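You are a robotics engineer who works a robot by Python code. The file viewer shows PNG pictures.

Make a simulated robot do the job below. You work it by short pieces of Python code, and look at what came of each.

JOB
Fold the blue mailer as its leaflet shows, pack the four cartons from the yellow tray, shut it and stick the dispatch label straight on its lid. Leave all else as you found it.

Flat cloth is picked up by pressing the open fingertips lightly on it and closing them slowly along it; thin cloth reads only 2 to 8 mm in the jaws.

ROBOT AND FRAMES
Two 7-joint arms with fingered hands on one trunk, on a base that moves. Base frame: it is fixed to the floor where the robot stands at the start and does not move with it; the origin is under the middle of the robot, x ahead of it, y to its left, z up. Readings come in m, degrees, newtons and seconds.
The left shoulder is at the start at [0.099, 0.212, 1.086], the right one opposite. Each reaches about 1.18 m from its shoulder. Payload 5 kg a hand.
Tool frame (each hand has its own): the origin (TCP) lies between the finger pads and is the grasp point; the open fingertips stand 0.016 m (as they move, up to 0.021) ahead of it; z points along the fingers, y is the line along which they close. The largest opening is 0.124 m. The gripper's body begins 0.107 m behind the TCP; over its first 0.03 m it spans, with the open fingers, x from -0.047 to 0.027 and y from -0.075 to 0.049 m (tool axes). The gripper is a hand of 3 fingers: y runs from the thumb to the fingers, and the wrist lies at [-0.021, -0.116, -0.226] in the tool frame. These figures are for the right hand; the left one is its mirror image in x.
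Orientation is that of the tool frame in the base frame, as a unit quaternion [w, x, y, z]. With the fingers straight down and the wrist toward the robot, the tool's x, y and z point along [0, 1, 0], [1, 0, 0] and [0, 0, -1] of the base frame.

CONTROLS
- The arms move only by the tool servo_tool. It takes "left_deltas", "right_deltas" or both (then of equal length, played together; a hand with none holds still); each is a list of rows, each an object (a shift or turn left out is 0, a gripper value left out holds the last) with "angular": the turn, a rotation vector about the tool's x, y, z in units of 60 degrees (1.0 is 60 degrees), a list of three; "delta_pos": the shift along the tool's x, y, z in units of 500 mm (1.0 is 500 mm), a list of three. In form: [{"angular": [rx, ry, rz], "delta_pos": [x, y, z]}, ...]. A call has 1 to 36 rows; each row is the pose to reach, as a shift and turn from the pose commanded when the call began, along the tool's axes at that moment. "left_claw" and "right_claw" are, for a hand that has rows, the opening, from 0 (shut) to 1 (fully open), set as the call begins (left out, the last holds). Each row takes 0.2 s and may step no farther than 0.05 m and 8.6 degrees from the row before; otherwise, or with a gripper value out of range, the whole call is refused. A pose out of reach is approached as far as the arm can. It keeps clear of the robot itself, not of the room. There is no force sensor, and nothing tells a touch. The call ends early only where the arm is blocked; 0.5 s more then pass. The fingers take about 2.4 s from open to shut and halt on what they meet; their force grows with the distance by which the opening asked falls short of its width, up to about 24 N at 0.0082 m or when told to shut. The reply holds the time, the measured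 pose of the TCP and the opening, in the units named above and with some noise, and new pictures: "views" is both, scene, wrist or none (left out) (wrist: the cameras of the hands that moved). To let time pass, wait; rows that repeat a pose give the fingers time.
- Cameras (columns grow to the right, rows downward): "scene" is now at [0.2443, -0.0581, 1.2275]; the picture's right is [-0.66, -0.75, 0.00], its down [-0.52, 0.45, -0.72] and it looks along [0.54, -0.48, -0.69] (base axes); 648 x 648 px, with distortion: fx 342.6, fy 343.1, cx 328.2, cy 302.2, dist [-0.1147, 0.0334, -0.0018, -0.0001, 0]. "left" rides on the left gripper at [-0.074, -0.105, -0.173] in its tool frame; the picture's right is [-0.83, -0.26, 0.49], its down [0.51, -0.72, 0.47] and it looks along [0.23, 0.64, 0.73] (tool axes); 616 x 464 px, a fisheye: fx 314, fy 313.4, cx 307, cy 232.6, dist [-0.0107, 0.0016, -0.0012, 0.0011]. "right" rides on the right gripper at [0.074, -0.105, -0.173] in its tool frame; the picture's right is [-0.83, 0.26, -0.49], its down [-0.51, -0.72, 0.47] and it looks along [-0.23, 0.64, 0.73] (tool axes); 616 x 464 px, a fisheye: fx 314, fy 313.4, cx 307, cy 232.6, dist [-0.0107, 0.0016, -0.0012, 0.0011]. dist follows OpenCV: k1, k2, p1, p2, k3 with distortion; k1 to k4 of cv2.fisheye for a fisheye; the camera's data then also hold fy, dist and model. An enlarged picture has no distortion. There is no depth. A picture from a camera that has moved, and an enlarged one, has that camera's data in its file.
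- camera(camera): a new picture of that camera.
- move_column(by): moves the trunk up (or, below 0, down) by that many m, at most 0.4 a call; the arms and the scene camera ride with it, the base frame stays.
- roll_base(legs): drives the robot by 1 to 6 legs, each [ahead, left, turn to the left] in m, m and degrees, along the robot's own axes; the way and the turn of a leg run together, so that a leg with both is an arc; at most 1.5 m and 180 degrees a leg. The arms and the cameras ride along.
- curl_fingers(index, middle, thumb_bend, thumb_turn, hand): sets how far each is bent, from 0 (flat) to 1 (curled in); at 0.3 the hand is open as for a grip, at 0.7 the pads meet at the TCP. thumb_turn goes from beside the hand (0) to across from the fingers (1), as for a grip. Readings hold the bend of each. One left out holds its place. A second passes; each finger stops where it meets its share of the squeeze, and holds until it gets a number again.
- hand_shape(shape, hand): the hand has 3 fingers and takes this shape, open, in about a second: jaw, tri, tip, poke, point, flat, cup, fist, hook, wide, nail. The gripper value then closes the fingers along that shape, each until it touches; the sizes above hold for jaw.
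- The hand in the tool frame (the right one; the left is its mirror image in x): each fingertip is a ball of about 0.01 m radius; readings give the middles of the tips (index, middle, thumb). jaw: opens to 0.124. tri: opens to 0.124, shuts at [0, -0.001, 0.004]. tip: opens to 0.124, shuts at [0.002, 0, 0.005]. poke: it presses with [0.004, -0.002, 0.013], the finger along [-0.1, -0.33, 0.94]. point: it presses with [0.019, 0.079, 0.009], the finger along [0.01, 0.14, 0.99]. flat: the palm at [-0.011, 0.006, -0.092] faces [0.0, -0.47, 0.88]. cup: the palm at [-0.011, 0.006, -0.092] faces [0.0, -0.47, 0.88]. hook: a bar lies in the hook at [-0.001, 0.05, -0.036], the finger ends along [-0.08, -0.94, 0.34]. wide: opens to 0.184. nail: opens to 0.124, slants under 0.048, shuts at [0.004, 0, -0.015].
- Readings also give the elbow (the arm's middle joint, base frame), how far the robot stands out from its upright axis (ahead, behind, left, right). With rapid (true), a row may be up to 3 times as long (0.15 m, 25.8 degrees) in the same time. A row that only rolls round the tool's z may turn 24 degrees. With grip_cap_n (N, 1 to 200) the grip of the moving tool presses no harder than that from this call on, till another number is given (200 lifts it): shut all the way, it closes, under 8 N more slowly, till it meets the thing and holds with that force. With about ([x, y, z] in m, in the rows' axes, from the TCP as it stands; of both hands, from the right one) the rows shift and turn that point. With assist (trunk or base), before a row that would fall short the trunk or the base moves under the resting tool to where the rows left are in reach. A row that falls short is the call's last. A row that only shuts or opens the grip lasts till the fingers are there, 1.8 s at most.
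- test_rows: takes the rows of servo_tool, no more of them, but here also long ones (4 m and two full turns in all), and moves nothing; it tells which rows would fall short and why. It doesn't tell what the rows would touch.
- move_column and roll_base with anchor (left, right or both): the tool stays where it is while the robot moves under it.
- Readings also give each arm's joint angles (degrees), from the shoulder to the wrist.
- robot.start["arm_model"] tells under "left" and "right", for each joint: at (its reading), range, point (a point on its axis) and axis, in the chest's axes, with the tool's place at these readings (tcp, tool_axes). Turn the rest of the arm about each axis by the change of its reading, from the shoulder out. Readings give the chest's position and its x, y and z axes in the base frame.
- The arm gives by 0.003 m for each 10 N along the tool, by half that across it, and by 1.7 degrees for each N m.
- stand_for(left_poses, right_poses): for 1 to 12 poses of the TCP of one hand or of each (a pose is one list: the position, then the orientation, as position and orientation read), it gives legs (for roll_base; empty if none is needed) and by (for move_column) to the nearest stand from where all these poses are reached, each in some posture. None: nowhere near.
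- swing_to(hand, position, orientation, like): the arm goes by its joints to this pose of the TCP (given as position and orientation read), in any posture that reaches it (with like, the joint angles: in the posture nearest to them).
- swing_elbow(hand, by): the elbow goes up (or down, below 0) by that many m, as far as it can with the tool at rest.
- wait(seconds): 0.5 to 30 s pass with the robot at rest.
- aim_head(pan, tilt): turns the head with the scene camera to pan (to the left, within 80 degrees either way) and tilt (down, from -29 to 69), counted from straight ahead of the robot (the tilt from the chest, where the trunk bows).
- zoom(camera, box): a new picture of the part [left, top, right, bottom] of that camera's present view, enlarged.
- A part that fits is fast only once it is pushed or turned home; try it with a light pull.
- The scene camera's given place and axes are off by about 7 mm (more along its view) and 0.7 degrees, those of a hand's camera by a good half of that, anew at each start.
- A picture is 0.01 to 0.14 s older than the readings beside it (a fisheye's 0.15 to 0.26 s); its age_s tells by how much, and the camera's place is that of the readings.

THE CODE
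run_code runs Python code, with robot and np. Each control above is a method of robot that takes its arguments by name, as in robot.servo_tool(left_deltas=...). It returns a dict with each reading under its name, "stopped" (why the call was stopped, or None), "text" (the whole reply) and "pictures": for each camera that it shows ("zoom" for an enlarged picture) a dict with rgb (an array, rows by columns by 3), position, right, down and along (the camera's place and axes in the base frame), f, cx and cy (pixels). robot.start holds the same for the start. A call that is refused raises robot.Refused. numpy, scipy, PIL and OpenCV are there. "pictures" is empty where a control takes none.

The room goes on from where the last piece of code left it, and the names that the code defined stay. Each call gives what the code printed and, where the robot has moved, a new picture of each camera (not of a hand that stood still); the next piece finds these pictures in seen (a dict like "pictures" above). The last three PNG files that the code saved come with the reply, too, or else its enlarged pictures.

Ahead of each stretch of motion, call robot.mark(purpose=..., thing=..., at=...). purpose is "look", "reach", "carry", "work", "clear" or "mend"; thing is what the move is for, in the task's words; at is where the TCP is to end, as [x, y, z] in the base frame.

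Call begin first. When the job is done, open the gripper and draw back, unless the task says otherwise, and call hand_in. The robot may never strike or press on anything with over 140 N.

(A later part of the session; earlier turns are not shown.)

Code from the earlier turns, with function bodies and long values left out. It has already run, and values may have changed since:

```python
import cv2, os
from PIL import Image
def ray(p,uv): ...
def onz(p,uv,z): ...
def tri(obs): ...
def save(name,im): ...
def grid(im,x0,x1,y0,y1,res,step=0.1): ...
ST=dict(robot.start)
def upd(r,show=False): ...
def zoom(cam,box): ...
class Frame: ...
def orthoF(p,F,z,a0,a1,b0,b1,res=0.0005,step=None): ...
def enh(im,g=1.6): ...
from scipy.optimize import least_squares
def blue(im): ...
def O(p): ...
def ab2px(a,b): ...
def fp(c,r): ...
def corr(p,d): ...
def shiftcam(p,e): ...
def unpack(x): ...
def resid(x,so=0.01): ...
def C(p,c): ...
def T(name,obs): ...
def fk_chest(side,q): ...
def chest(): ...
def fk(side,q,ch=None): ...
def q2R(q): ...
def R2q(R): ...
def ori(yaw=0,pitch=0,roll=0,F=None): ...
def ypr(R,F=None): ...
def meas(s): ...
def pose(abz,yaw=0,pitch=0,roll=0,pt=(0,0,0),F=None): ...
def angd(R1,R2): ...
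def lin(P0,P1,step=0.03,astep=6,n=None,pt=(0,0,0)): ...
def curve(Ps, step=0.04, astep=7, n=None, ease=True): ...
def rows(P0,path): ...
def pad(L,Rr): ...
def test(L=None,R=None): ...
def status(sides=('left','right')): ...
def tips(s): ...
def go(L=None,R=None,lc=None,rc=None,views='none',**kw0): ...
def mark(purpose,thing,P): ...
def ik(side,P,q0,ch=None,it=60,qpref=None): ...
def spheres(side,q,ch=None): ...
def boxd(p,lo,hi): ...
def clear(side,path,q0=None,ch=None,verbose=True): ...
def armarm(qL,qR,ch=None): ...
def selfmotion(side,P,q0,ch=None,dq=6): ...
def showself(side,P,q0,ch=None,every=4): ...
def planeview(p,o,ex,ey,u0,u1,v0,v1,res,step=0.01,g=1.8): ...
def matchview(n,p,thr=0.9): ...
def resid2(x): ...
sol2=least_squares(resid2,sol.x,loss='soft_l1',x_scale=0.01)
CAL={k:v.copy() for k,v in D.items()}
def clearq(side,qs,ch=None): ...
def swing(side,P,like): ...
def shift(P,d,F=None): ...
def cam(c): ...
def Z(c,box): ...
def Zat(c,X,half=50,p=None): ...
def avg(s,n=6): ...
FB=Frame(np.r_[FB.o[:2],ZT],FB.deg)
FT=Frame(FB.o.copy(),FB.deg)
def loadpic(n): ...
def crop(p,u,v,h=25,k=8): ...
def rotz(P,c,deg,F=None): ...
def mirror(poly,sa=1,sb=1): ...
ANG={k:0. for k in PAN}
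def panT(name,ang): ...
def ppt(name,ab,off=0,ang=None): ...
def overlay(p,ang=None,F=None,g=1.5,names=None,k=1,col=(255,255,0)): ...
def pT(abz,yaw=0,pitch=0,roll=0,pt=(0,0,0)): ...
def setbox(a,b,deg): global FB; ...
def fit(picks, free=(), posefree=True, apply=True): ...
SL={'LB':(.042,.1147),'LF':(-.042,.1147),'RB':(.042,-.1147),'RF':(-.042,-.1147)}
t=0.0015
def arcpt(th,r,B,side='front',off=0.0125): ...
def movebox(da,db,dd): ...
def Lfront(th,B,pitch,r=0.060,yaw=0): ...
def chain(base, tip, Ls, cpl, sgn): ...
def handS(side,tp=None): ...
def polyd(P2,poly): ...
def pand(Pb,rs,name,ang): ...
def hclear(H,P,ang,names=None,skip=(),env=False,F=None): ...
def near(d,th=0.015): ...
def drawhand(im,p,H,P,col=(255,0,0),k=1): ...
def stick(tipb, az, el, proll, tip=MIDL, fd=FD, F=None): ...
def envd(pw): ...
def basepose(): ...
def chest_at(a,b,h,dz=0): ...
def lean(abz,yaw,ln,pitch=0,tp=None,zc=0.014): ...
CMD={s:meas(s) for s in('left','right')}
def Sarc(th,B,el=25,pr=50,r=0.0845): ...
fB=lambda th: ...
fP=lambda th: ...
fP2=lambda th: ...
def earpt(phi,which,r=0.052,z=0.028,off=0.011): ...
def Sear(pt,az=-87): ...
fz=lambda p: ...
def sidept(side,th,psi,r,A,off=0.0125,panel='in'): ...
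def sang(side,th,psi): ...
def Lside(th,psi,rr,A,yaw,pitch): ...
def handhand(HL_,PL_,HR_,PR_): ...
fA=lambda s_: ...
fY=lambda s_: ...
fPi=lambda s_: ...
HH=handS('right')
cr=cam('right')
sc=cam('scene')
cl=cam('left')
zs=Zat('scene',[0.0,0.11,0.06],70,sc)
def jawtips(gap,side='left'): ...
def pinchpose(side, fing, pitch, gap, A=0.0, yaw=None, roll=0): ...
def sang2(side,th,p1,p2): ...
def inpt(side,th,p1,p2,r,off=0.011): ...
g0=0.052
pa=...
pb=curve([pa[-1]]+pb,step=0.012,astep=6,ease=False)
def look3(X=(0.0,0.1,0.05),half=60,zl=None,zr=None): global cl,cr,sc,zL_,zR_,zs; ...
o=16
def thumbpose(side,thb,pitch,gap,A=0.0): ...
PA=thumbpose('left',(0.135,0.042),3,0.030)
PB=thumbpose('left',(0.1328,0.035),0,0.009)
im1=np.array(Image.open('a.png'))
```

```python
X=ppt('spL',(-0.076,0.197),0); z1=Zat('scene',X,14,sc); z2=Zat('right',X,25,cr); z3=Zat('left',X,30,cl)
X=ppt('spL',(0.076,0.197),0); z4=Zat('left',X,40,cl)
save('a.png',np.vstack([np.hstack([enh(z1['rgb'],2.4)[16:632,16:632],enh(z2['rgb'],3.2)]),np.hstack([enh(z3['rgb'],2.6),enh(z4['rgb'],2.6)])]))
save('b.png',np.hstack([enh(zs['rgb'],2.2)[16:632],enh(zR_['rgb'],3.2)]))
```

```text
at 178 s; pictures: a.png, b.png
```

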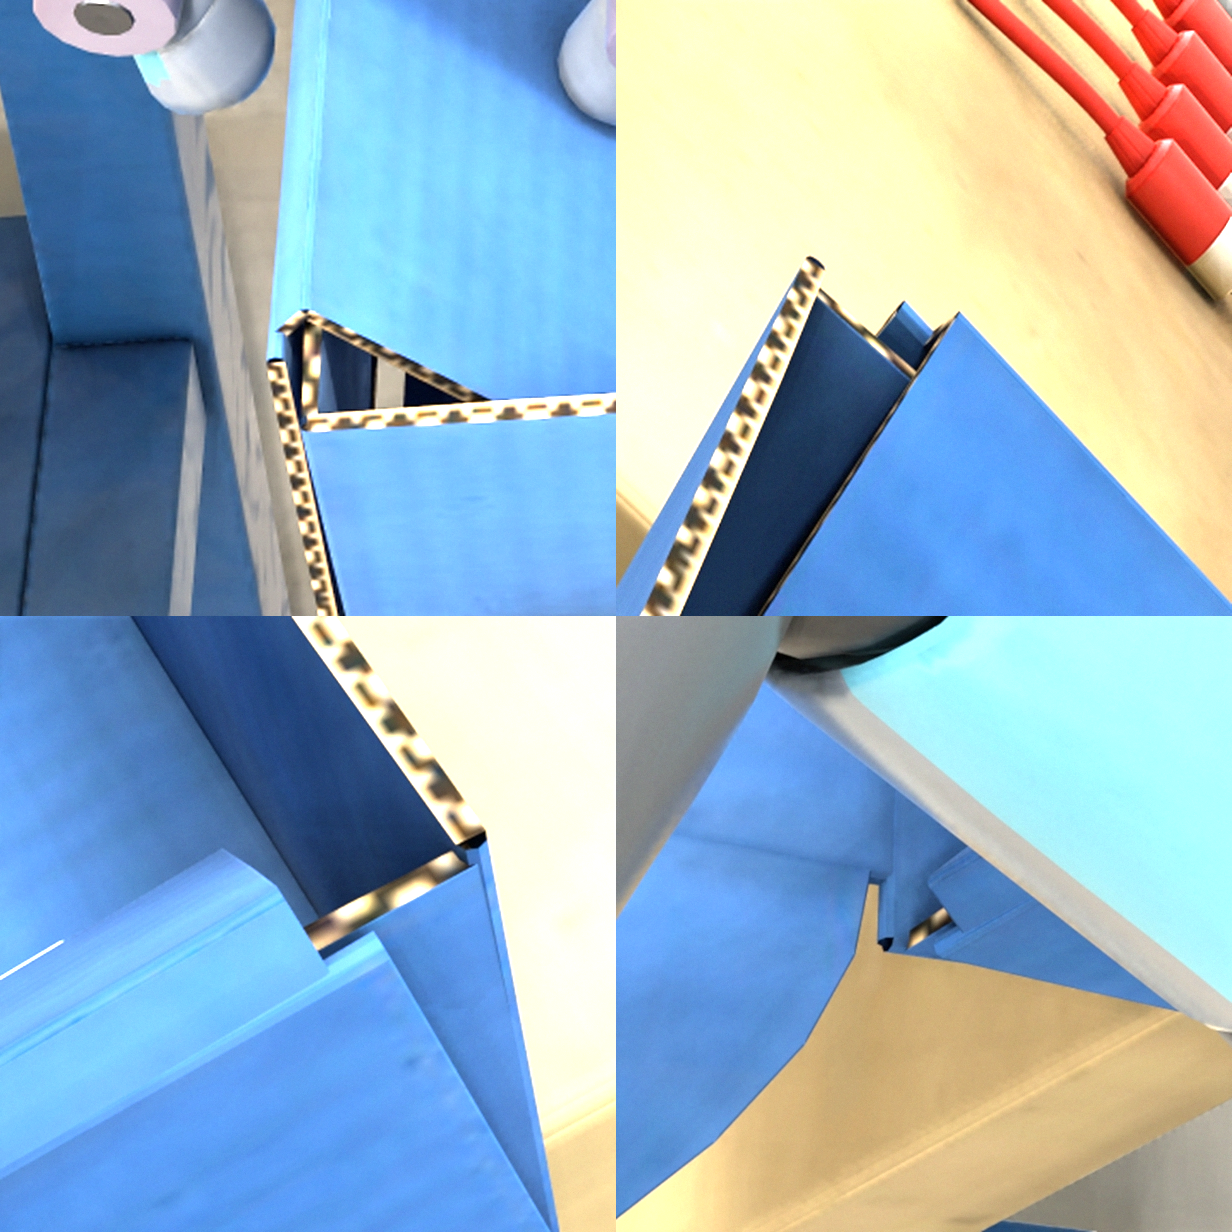

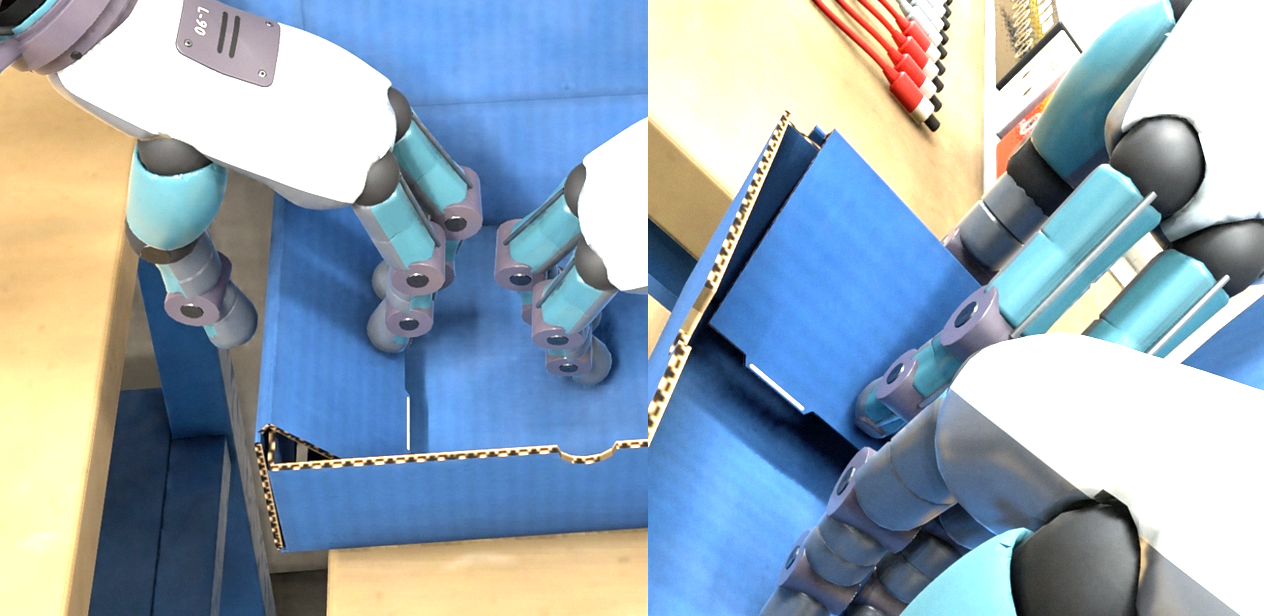

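```python
PLe=thumbpose('left',(0.1345,0.047),15,0.052)
mark('mend','left side wall of the blue mailer',PLe)
r=go(lin(CMD['left'],PLe,n=4),lc=0.052/0.124,grip_cap_n=200); status(['left'])
Rup=pose([-0.01,-0.06,0.125],80,0,8); 
Rpre=pose([-0.01,-0.29,0.15],15,0,42)
pR=curve([CMD['right'],shift(CMD['right'],[-0.004,0,0.05]),Rup,pose([-0.02,-0.18,0.16],45,0,25),Rpre])
PLs=shift(PLe,[0,-0.04,0]); pL=[PLe]*6+lin(PLe,PLs,n=8)
for i,P_ in enumerate(pR):
    d=near(hclear(HH,P_,dict(ANG,front=80,back=80),['front','back','lid','duR','tuck','feR','beR'],env=True),0.015)
    if d: print(i,d)
qR=clear('right',pR); print([q.round(0).tolist() for q in qR[::4]])
```

```text
left tcp [0.0003 0.0987 0.0604] ypr [-89.7  14.9  -0. ] err mm [ 0.3 -1.1 -0. ] deg 0.3 gap 0.0524 jaw [0.53, 0.53, 0.53, 1.0]
    tips [[-0.0097, 0.0359, 0.0053], [0.0154, 0.0358, 0.0043], [0.0004, -0.0366, 0.0036]] -> [[-0.0093, 0.0626, 0.0645], [0.0158, 0.063, 0.0654], [0.0005, 0.1331, 0.0475]]
    q [95.4, 45.1, -101.6, 94.2, -47.9, 38.4, 108.5] elbow [-0.27  0.57  0.4 ]
right ikerr 0.0000 qend [ 67.  76. -65. 101. 123. -39.  -2.] {'leaflet': (np.float64(0.054), 'arm0.00', 16)}
[[75.0, 49.0, -75.0, 106.0, 82.0, -50.0, -39.0], [82.0, 48.0, -71.0, 100.0, 99.0, -64.0, -34.0], [79.0, 59.0, -68.0, 103.0, 105.0, -59.0, -16.0], [74.0, 69.0, -66.0, 102.0, 113.0, -49.0, -6.0], [67.0, 76.0, -65.0, 101.0, 123.0, -39.0, -2.0]]
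at 180 s; pictures: scene, left
```

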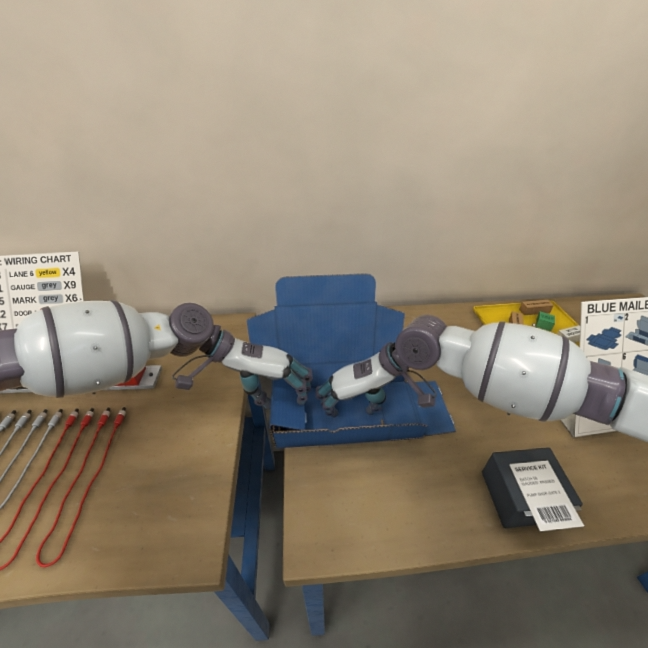

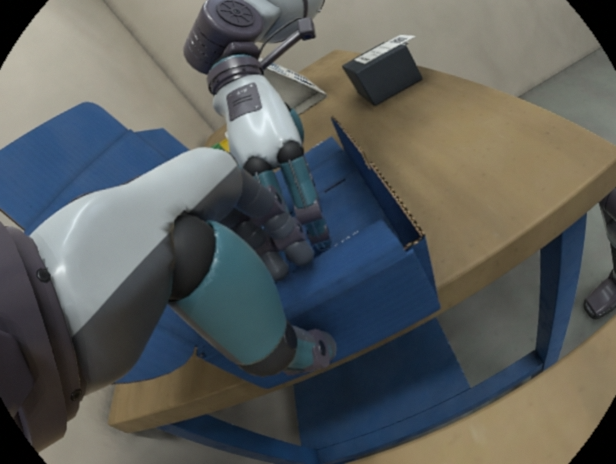

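```python
Rpre=pose([0.0,-0.285,0.125],3,0,48)
pR=curve([CMD['right'],shift(CMD['right'],[-0.004,0,0.05]),Rup,pose([-0.02,-0.19,0.16],40,0,28),Rpre])
qR=clear('right',pR); print(qR[-1].round(0),FT.l(fk('right',qR[-1])[2][3]).round(2))
pL=[PLe]*7+lin(PLe,PLs,n=8)
mark('reach','right ears of the blue mailer',Rpre)
r=go(pL,pR)
r=upd(robot.hand_shape(shape='wide',hand='right')); status()
movebox(0,-0.04,0); ANG.update(sang2('L',88,40,80)); ANG['back']=81; ANG['feL']=88; ANG['beL']=88
sc=cam('scene'); cr=cam('right'); cl=cam('left'); zs=Zat('scene',[0.0,-0.04,0.05],140,sc)
save('a.png',np.hstack([overlay(zs),np.pad(overlay(cr),((0,184),(0,0),(0,0))),np.pad(overlay(cl),((0,184),(0,0),(0,0)))]))
```

```text
right ikerr 0.0000 qend [ 63.  77. -66. 103. 123. -25.   5.] {'leaflet': (np.float64(0.06), 'arm0.00', 18)}
[ 63.  77. -66. 103. 123. -25.   5.] [-0.51 -0.44  0.39]
left tcp [-0.0003  0.0574  0.0606] ypr [-89.7  15.   -0.2] err mm [-0.3 -2.4  0.2] deg 0.3 gap 0.0521 jaw [0.53, 0.53, 0.52, 1.0]
    tips [[-0.0097, 0.0359, 0.0053], [0.0162, 0.0353, 0.0048], [0.0002, -0.0371, 0.003]] -> [[-0.0098, 0.0213, 0.0648], [0.0161, 0.0221, 0.0651], [-0.0002, 0.0925, 0.0481]]
    q [96.3, 41.5, -102.7, 94.2, -49.4, 35.7, 112.0] elbow [-0.24  0.55  0.4 ]
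right tcp [ 0.0028 -0.2854  0.1259] ypr [ 2.9  0.2 48. ] err mm [ 2.8 -0.4  0.9] deg 0.2 gap 0.1761 wide [0.16, 0.16, 0.0, 1.0]
    tips [[0.0079, 0.0988, -0.0168], [-0.0162, 0.1004, -0.0168], [-0.0013, -0.1012, -0.0169]] -> [[0.1018, -0.2876, 0.1433], [0.1042, -0.3036, 0.1254], [-0.0976, -0.3039, 0.1359]]
    q [61.6, 76.9, -63.9, 102.8, 122.4, -25.4, 6.2] elbow [-0.5  -0.63  0.39]
at 186 s; pictures: scene, right, left, a.png
```

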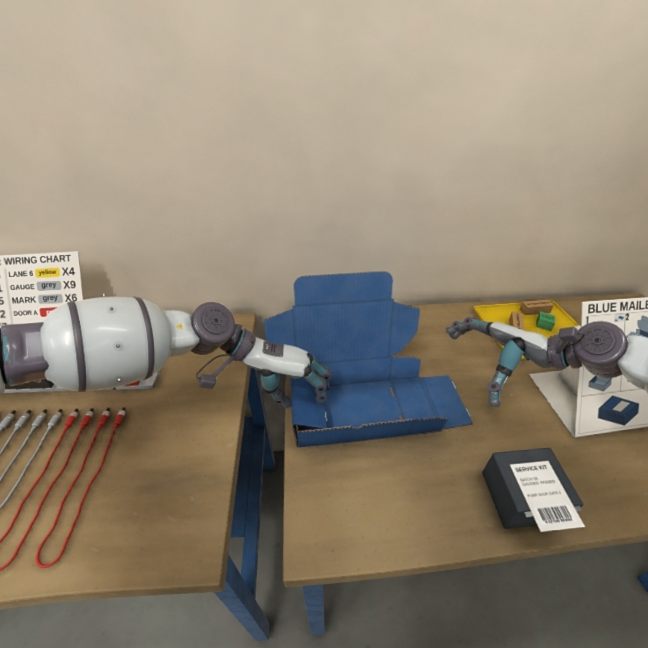

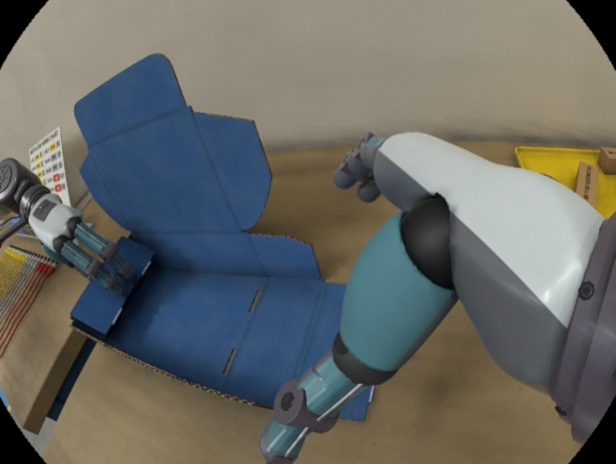

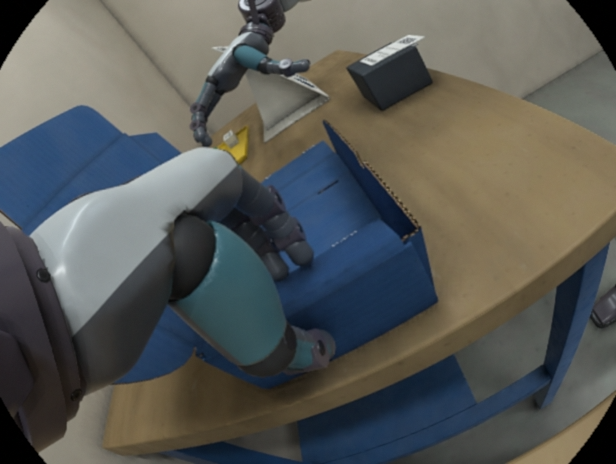

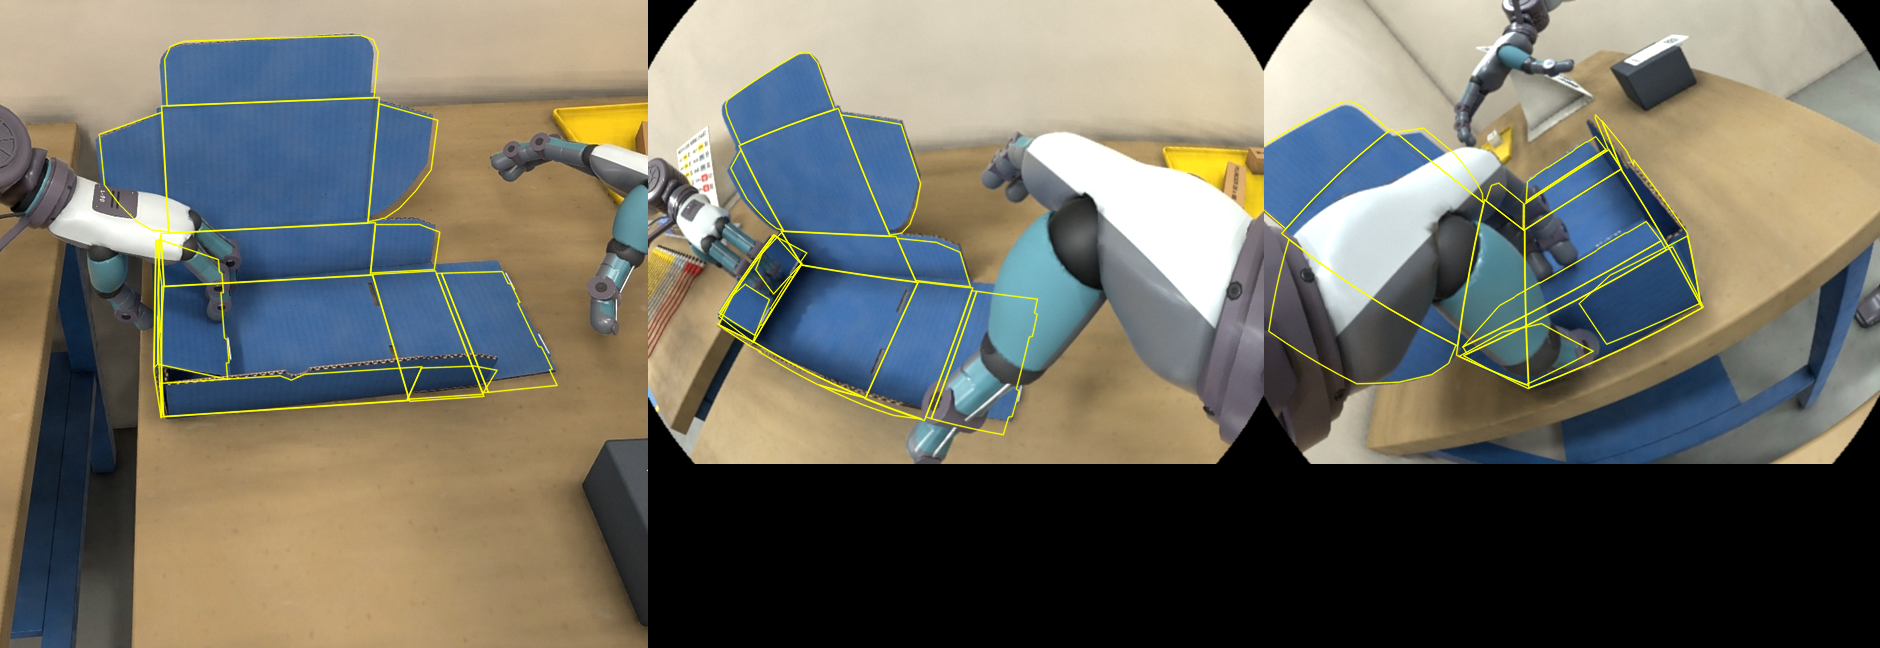

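```python
zs=Z('scene',[255,265,510,460]); zr=Z('right',[60,190,390,440]); zl=Z('left',[250,40,470,350])
save('a.png',cv2.resize(enh(zs['rgb'],1.9),None,fx=2,fy=2,interpolation=cv2.INTER_CUBIC)); save('b.png',cv2.resize(enh(zr['rgb'],2.2),None,fx=2,fy=2,interpolation=cv2.INTER_CUBIC)); save('c.png',cv2.resize(enh(zl['rgb'],2.2),None,fx=2,fy=2,interpolation=cv2.INTER_CUBIC))
ST3=dict(ST)
```

```text
at 186 s; pictures: a.png, b.png, c.png
```

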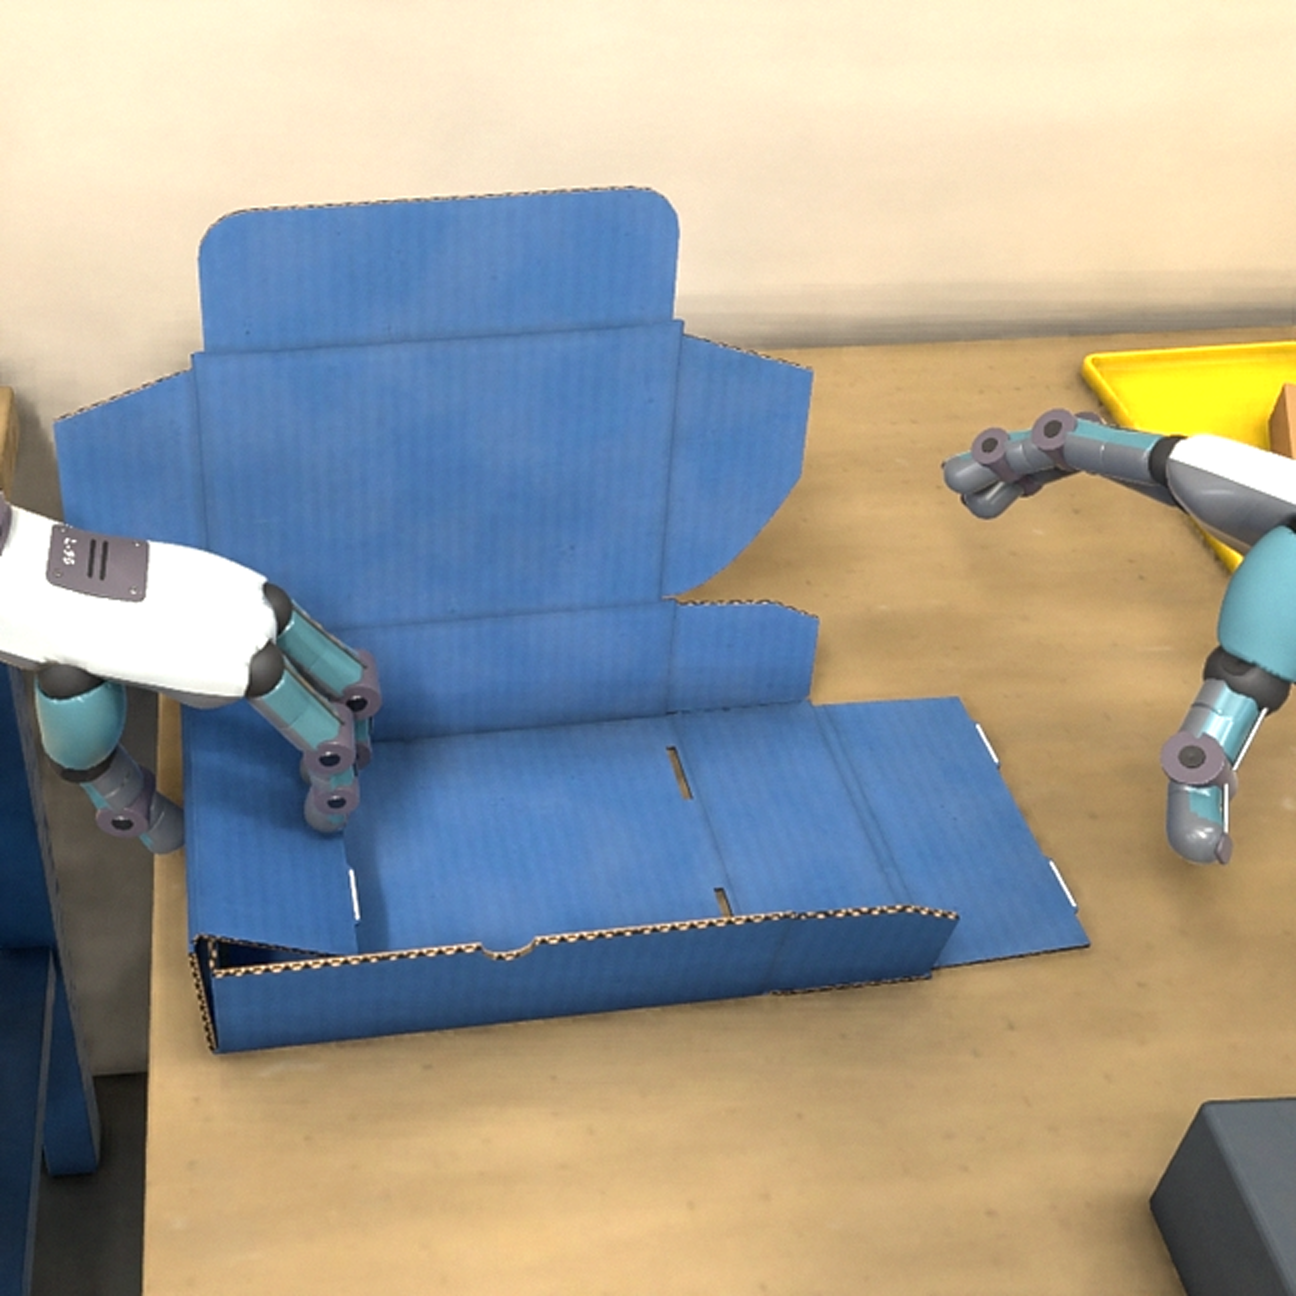

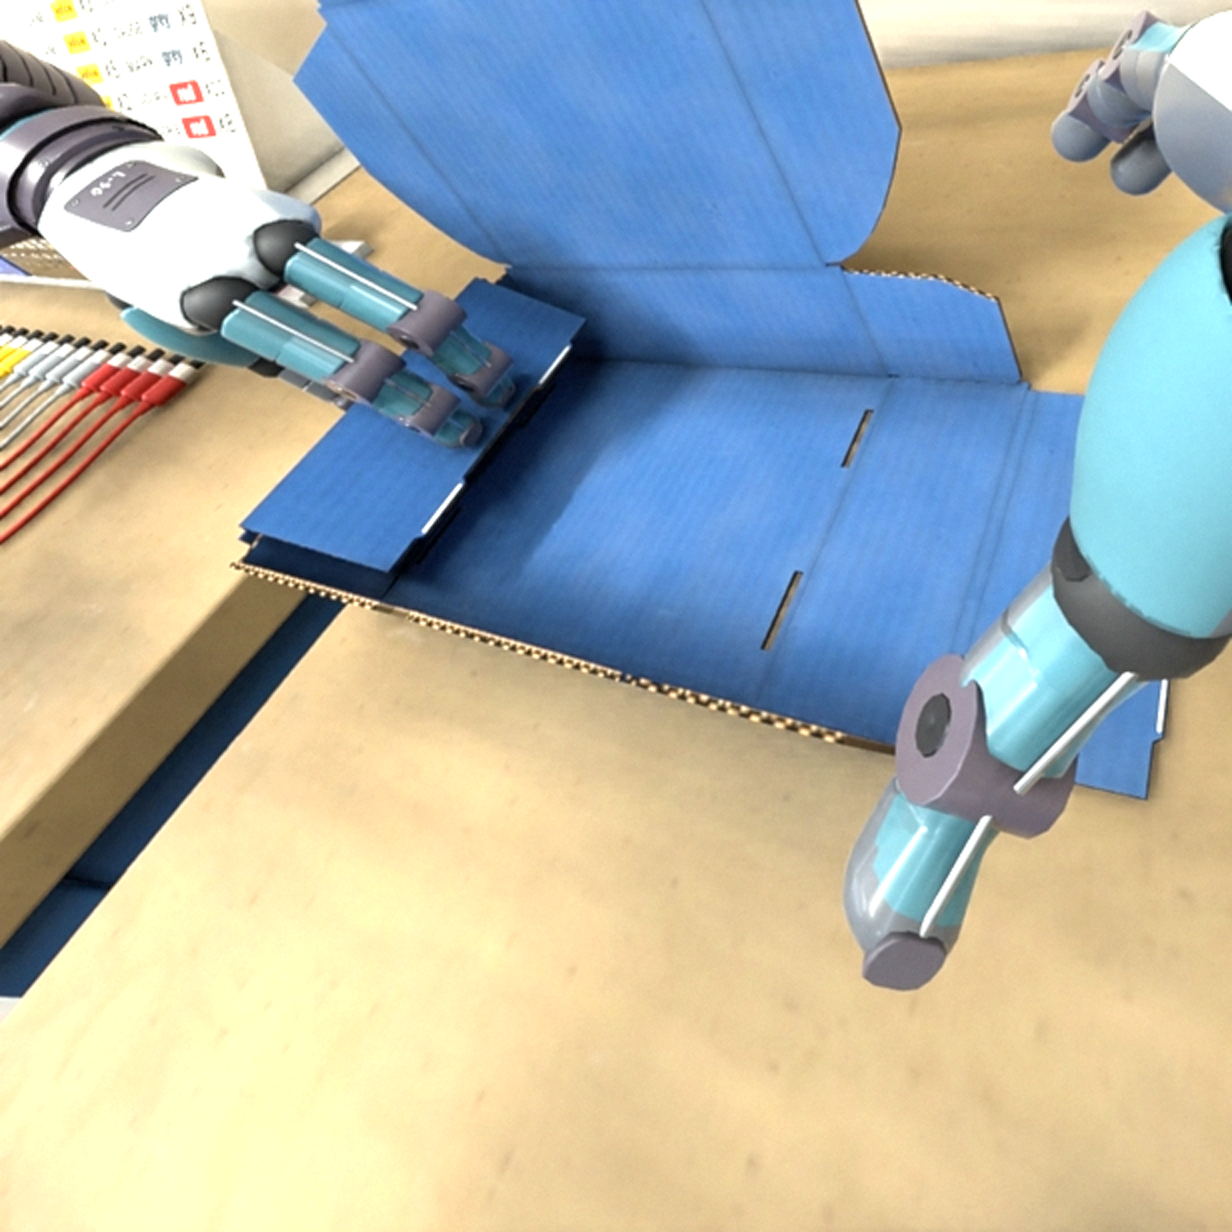

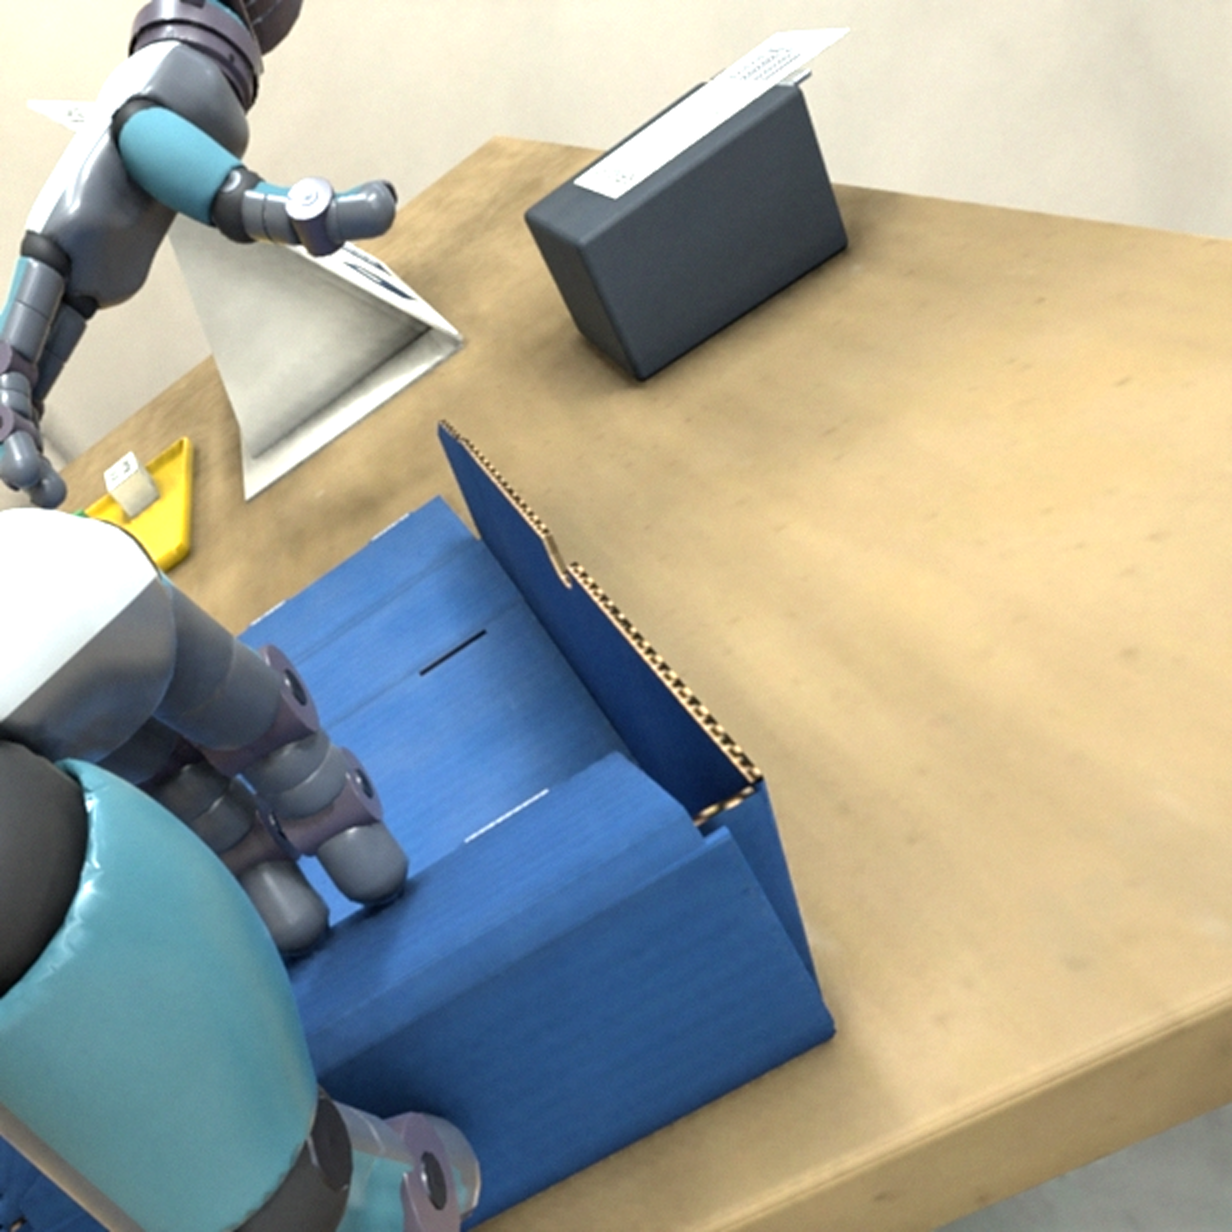

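```python
h2=lambda uv:((uv[0]+0.5)/2-0.5,(uv[1]+0.5)/2-0.5)
PZ={'scene':zs,'right':zr,'left':zl}
mv=[{'scene':(1088,945),'right':(1148,797),'left':(440,496)},{'scene':(671,748),'right':(869,410)},{'scene':(688,798),'right':(846,466)},{'scene':(719,889),'right':(799,572),'left':(421,673)},{'right':(765,649),'left':(485,632)},
 {'scene':(215,973),'right':(234,566),'left':(760,777)},{'scene':(958,915),'left':(441,423)},{'scene':(818,619),'right':(999,298)},{'scene':(357,952),'right':(388,570),'left':(617,753)},{'scene':(801,478),'right':(899,127)}]
def tipsw(S,s): return np.array(S[s+'_fingertips'])@q2R(S[s+'_orientation']).T+np.array(S[s+'_position'])
TR3=tipsw(ST3,'right'); TL3=tipsw(ST3,'left')
tv=[('scene',TR3[2],(1196,835)),('left',TR3[2],(368,209)),('scene',TR3[0],(964,476)),('right',TR3[0],(1079,134)),('scene',TR3[1],(985,495)),('right',TR3[1],(1139,166)),('scene',TL3[2],(160,829)),('scene',TL3[0],(325,811)),('left',TL3[0],(367,863)),('left',TL3[1],(289,910))]
def rayres(p,uv,X):
    v=ray(p,uv)[0]; d=X-p['position']; return (d-v*(d@v))*1000
X0=np.array([tri([(PZ[c],h2(uv)) for c,uv in m.items()])[0] for m in mv]); CAL0={k:v.copy() for k,v in CAL.items()}
n_old=len(sol2.x)
def resid3(x):
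    r=list(resid2(x[:n_old])); D_,z_,_,_=unpack(x[:n_old]); X=x[n_old:].reshape(-1,3)
    cams={c:corr(PZ[c],D_[c]-CAL0[c]) for c in PZ}
    for m,Xi in zip(mv,X):
        for c,uv in m.items(): r+=list(rayres(cams[c],h2(uv),Xi)/0.6)
    for i in range(5): r.append((X[i,2]-z_)/0.0005)
    for c,Xi,uv in tv: r+=list(rayres(cams[c],h2(uv),Xi)/1.3)
    r.append((z_-0.8525)/0.001)
    return np.array(r)
sol3=least_squares(resid3,np.r_[sol2.x,X0.ravel()],loss='soft_l1',x_scale=0.01)
D,z,e3,P=unpack(sol3.x[:n_old]); print('cost',sol3.cost,'z',z); print(D); print({c:(D[c]-CAL0[c]) for c in D})
cams={c:corr(PZ[c],D[c]-CAL0[c]) for c in PZ}; X=sol3.x[n_old:].reshape(-1,3)
print([[round(float(np.linalg.norm(rayres(cams[c],h2(uv),Xi))),1) for c,uv in m.items()] for m,Xi in zip(mv,X)])
print([(c,round(float(np.linalg.norm(rayres(cams[c],h2(uv),Xi))),1),round(float(np.linalg.norm(rayres(PZ[c],h2(uv),Xi))),1)) for c,Xi,uv in tv])
print(P[:4],P[6],P[4])
```

```text
cost 65.59017558461224 z 0.8524033543803087
{'scene': array([-0.008 ,  0.0016, -0.0042, -0.0085,  0.0001, -0.0069]), 'left': array([ 0.0005,  0.0002, -0.0039,  0.0018, -0.0023,  0.0017]), 'right': array([ 0.0007,  0.0029,  0.0045, -0.0075, -0.0038,  0.0006])}
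{'scene': array([ 0.0003,  0.0002, -0.001 ,  0.0011, -0.0015, -0.0006]), 'left': array([-0.0006, -0.0005, -0.001 , -0.0005, -0.0022, -0.0006]), 'right': array([ 0.0011, -0.0008,  0.0003,  0.0017, -0.001 , -0.0013])}
[[0.3, 0.5, 0.4], [0.6, 0.6], [0.5, 0.4], [0.4, 0.4, 0.1], [0.5, 0.5], [0.5, 0.7, 0.1], [0.2, 0.2], [0.3, 0.3], [1.5, 0.6, 0.5], [0.8, 0.8]]
[('scene', 1.9, 2.6), ('left', 0.3, 1.9), ('scene', 1.1, 0.5), ('right', 2.4, 3.7), ('scene', 3.3, 2.4), ('right', 1.0, 2.2), ('scene', 4.9, 4.1), ('scene', 2.8, 2.1), ('left', 1.8, 1.7), ('left', 1.2, 2.4)]
[[ 0.0467  0.1195]
 [-0.0371  0.1197]
 [ 0.0466 -0.1101]
 [-0.0369 -0.1099]] [ 0.0771 -0.2673] [0.0784 0.2759]
at 186 s; pictures: none, as the robot has not moved
```

```python
import inspect
CAL={k:v.copy() for k,v in D.items()}
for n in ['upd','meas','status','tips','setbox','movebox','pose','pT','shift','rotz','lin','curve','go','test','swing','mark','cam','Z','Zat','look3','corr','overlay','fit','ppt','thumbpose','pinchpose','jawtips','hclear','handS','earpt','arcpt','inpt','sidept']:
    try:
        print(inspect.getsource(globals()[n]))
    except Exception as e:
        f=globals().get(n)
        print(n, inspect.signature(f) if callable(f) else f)
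```

```text
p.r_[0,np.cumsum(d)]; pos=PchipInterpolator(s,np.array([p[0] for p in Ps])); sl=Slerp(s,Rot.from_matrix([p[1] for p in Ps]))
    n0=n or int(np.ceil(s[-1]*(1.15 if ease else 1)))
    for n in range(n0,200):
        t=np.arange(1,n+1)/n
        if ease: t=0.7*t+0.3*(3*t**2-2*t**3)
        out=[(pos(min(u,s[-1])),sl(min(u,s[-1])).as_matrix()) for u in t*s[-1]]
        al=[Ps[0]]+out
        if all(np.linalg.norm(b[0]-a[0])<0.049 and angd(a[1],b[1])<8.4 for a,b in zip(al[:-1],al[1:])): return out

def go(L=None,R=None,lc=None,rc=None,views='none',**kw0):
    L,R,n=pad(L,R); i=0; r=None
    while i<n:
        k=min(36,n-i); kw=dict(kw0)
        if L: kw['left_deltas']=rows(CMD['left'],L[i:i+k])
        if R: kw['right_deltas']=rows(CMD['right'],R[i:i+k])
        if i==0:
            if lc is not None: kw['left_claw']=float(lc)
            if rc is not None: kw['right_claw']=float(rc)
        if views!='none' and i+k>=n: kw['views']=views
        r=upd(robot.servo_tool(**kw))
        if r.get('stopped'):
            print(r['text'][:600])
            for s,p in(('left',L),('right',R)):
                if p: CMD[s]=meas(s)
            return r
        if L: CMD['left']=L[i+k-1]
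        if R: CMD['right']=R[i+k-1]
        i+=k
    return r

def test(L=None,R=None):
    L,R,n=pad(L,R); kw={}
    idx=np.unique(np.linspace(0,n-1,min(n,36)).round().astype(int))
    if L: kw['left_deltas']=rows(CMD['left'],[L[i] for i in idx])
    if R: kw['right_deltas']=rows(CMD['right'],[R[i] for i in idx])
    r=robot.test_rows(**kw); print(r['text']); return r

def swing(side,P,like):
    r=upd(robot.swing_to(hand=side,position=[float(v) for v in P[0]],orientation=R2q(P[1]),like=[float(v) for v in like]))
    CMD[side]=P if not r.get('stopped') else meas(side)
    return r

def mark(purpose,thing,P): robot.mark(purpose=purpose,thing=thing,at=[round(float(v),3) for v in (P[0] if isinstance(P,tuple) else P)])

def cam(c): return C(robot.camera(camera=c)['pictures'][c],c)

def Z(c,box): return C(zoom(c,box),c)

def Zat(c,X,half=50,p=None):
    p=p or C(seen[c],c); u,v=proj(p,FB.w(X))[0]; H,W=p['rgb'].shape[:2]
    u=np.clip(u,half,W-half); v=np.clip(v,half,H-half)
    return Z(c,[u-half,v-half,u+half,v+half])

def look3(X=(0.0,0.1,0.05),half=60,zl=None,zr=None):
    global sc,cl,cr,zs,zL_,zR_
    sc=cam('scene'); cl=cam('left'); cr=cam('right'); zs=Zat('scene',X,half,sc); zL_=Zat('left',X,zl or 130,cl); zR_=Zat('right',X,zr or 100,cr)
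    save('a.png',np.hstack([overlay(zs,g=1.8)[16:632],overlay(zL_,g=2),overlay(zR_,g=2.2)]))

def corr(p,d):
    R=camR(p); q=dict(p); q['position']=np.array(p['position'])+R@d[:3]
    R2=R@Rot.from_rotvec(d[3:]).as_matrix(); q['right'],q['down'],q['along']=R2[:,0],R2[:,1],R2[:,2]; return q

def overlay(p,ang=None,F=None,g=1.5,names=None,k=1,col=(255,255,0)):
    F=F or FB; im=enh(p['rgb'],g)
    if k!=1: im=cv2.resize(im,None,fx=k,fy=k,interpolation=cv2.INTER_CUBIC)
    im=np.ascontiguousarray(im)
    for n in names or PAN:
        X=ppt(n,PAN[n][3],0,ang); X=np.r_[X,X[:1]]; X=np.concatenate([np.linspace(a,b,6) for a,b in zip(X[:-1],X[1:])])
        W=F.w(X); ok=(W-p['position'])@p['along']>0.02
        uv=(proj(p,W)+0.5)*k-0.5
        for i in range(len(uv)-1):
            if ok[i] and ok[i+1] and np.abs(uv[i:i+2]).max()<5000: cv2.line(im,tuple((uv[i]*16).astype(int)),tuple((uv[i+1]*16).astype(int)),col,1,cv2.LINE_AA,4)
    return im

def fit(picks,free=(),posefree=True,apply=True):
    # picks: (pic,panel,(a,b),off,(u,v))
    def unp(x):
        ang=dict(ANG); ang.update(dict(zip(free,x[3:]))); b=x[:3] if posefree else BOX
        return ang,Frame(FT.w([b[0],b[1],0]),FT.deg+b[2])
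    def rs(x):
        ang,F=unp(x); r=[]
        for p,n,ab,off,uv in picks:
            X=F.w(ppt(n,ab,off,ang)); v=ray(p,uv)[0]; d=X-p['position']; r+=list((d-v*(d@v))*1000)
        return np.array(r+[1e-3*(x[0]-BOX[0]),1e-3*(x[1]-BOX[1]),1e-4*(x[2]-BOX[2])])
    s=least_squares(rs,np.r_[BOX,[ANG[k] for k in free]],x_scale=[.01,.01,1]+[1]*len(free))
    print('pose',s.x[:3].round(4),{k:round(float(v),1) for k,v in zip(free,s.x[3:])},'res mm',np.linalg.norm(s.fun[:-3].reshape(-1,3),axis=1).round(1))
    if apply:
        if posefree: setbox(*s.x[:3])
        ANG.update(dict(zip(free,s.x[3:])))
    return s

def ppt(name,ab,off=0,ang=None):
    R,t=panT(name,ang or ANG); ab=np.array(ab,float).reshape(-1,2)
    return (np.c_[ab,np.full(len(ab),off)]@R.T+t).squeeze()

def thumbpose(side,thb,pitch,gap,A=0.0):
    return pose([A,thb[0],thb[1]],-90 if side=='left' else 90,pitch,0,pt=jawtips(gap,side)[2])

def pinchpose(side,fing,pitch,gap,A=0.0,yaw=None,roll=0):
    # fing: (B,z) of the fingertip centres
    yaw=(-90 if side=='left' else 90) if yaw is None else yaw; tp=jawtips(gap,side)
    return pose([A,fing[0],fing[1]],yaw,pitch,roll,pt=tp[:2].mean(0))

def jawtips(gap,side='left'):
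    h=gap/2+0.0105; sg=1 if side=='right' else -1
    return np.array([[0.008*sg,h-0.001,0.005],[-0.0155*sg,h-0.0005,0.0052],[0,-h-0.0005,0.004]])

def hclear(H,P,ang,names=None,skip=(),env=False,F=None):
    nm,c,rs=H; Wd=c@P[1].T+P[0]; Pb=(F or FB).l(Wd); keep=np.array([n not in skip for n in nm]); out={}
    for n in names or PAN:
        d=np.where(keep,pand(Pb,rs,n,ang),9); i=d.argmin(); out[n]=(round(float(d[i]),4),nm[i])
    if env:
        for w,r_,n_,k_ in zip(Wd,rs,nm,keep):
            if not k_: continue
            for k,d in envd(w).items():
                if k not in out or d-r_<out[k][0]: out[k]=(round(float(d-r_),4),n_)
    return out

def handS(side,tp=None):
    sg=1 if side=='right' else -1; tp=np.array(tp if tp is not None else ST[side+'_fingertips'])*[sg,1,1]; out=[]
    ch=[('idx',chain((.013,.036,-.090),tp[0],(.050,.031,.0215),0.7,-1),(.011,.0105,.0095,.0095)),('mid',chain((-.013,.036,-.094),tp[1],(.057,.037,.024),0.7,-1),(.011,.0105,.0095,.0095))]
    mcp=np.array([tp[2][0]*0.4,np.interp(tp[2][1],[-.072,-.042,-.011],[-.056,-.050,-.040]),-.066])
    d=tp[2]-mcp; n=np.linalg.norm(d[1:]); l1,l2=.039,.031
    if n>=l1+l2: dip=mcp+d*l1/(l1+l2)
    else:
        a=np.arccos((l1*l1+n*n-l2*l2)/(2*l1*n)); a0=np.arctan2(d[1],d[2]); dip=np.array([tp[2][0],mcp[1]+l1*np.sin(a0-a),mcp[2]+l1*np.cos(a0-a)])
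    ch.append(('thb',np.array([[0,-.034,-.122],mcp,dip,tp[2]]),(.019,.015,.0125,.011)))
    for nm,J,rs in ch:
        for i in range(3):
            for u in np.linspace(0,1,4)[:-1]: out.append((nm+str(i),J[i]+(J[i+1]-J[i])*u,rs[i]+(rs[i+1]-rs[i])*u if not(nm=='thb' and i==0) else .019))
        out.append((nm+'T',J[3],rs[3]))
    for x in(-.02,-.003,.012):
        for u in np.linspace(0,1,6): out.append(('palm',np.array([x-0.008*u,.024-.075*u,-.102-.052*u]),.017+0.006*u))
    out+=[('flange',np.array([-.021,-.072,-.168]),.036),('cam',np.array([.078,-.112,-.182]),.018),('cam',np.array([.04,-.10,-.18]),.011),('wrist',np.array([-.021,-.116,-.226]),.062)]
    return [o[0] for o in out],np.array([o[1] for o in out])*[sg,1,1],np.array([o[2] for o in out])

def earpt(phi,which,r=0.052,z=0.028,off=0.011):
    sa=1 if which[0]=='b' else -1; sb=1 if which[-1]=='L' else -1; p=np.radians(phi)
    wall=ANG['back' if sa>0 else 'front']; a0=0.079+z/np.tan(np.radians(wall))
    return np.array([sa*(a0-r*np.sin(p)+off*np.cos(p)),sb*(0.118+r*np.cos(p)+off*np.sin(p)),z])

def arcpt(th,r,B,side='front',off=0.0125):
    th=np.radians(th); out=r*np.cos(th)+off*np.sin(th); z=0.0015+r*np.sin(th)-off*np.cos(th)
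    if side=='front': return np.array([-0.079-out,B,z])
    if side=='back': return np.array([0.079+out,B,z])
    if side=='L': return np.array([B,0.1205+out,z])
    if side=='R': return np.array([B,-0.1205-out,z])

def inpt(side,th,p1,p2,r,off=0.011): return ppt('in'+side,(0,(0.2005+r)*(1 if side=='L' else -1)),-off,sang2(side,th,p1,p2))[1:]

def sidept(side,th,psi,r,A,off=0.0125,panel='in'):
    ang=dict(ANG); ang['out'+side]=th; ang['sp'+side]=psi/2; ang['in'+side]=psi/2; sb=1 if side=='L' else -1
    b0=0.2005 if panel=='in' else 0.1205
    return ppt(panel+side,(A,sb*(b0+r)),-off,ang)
at 186 s; pictures: none, as the robot has not moved
```

```python
sc=cam('scene'); cl=cam('left'); cr=cam('right')
zs=Zat('scene',(0,0,0.06),110,sc)
save('a.png',overlay(zs,g=1.6,k=1.5))
save('b.png',np.hstack([overlay(cl,g=1.8,k=1.4),overlay(cr,g=1.8,k=1.4)]))
save('c.png',enh(sc['rgb'],1.3))
status()
```

```text
left tcp [-0.0003  0.0974  0.0606] ypr [-89.7  15.   -0.2] err mm [-0.3 -2.4  0.2] deg 0.3 gap 0.0521 jaw [0.53, 0.53, 0.52, 1.0]
    tips [[-0.0097, 0.0359, 0.0053], [0.0162, 0.0353, 0.0048], [0.0002, -0.0371, 0.003]] -> [[-0.0098, 0.0613, 0.0648], [0.0161, 0.0621, 0.0651], [-0.0002, 0.1325, 0.0481]]
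    q [96.3, 41.5, -102.7, 94.2, -49.4, 35.7, 112.0] elbow [-0.24  0.59  0.4 ]
right tcp [ 0.0028 -0.2454  0.1259] ypr [ 2.9  0.2 48. ] err mm [ 2.8 -0.4  0.9] deg 0.2 gap 0.1761 wide [0.16, 0.16, 0.0, 1.0]
    tips [[0.0079, 0.0988, -0.0168], [-0.0162, 0.1004, -0.0168], [-0.0013, -0.1012, -0.0169]] -> [[0.1018, -0.2476, 0.1433], [0.1042, -0.2636, 0.1254], [-0.0976, -0.2639, 0.1359]]
    q [61.6, 76.9, -63.9, 102.8, 122.4, -25.4, 6.2] elbow [-0.5  -0.59  0.39]
at 186 s; pictures: a.png, b.png, c.png
```

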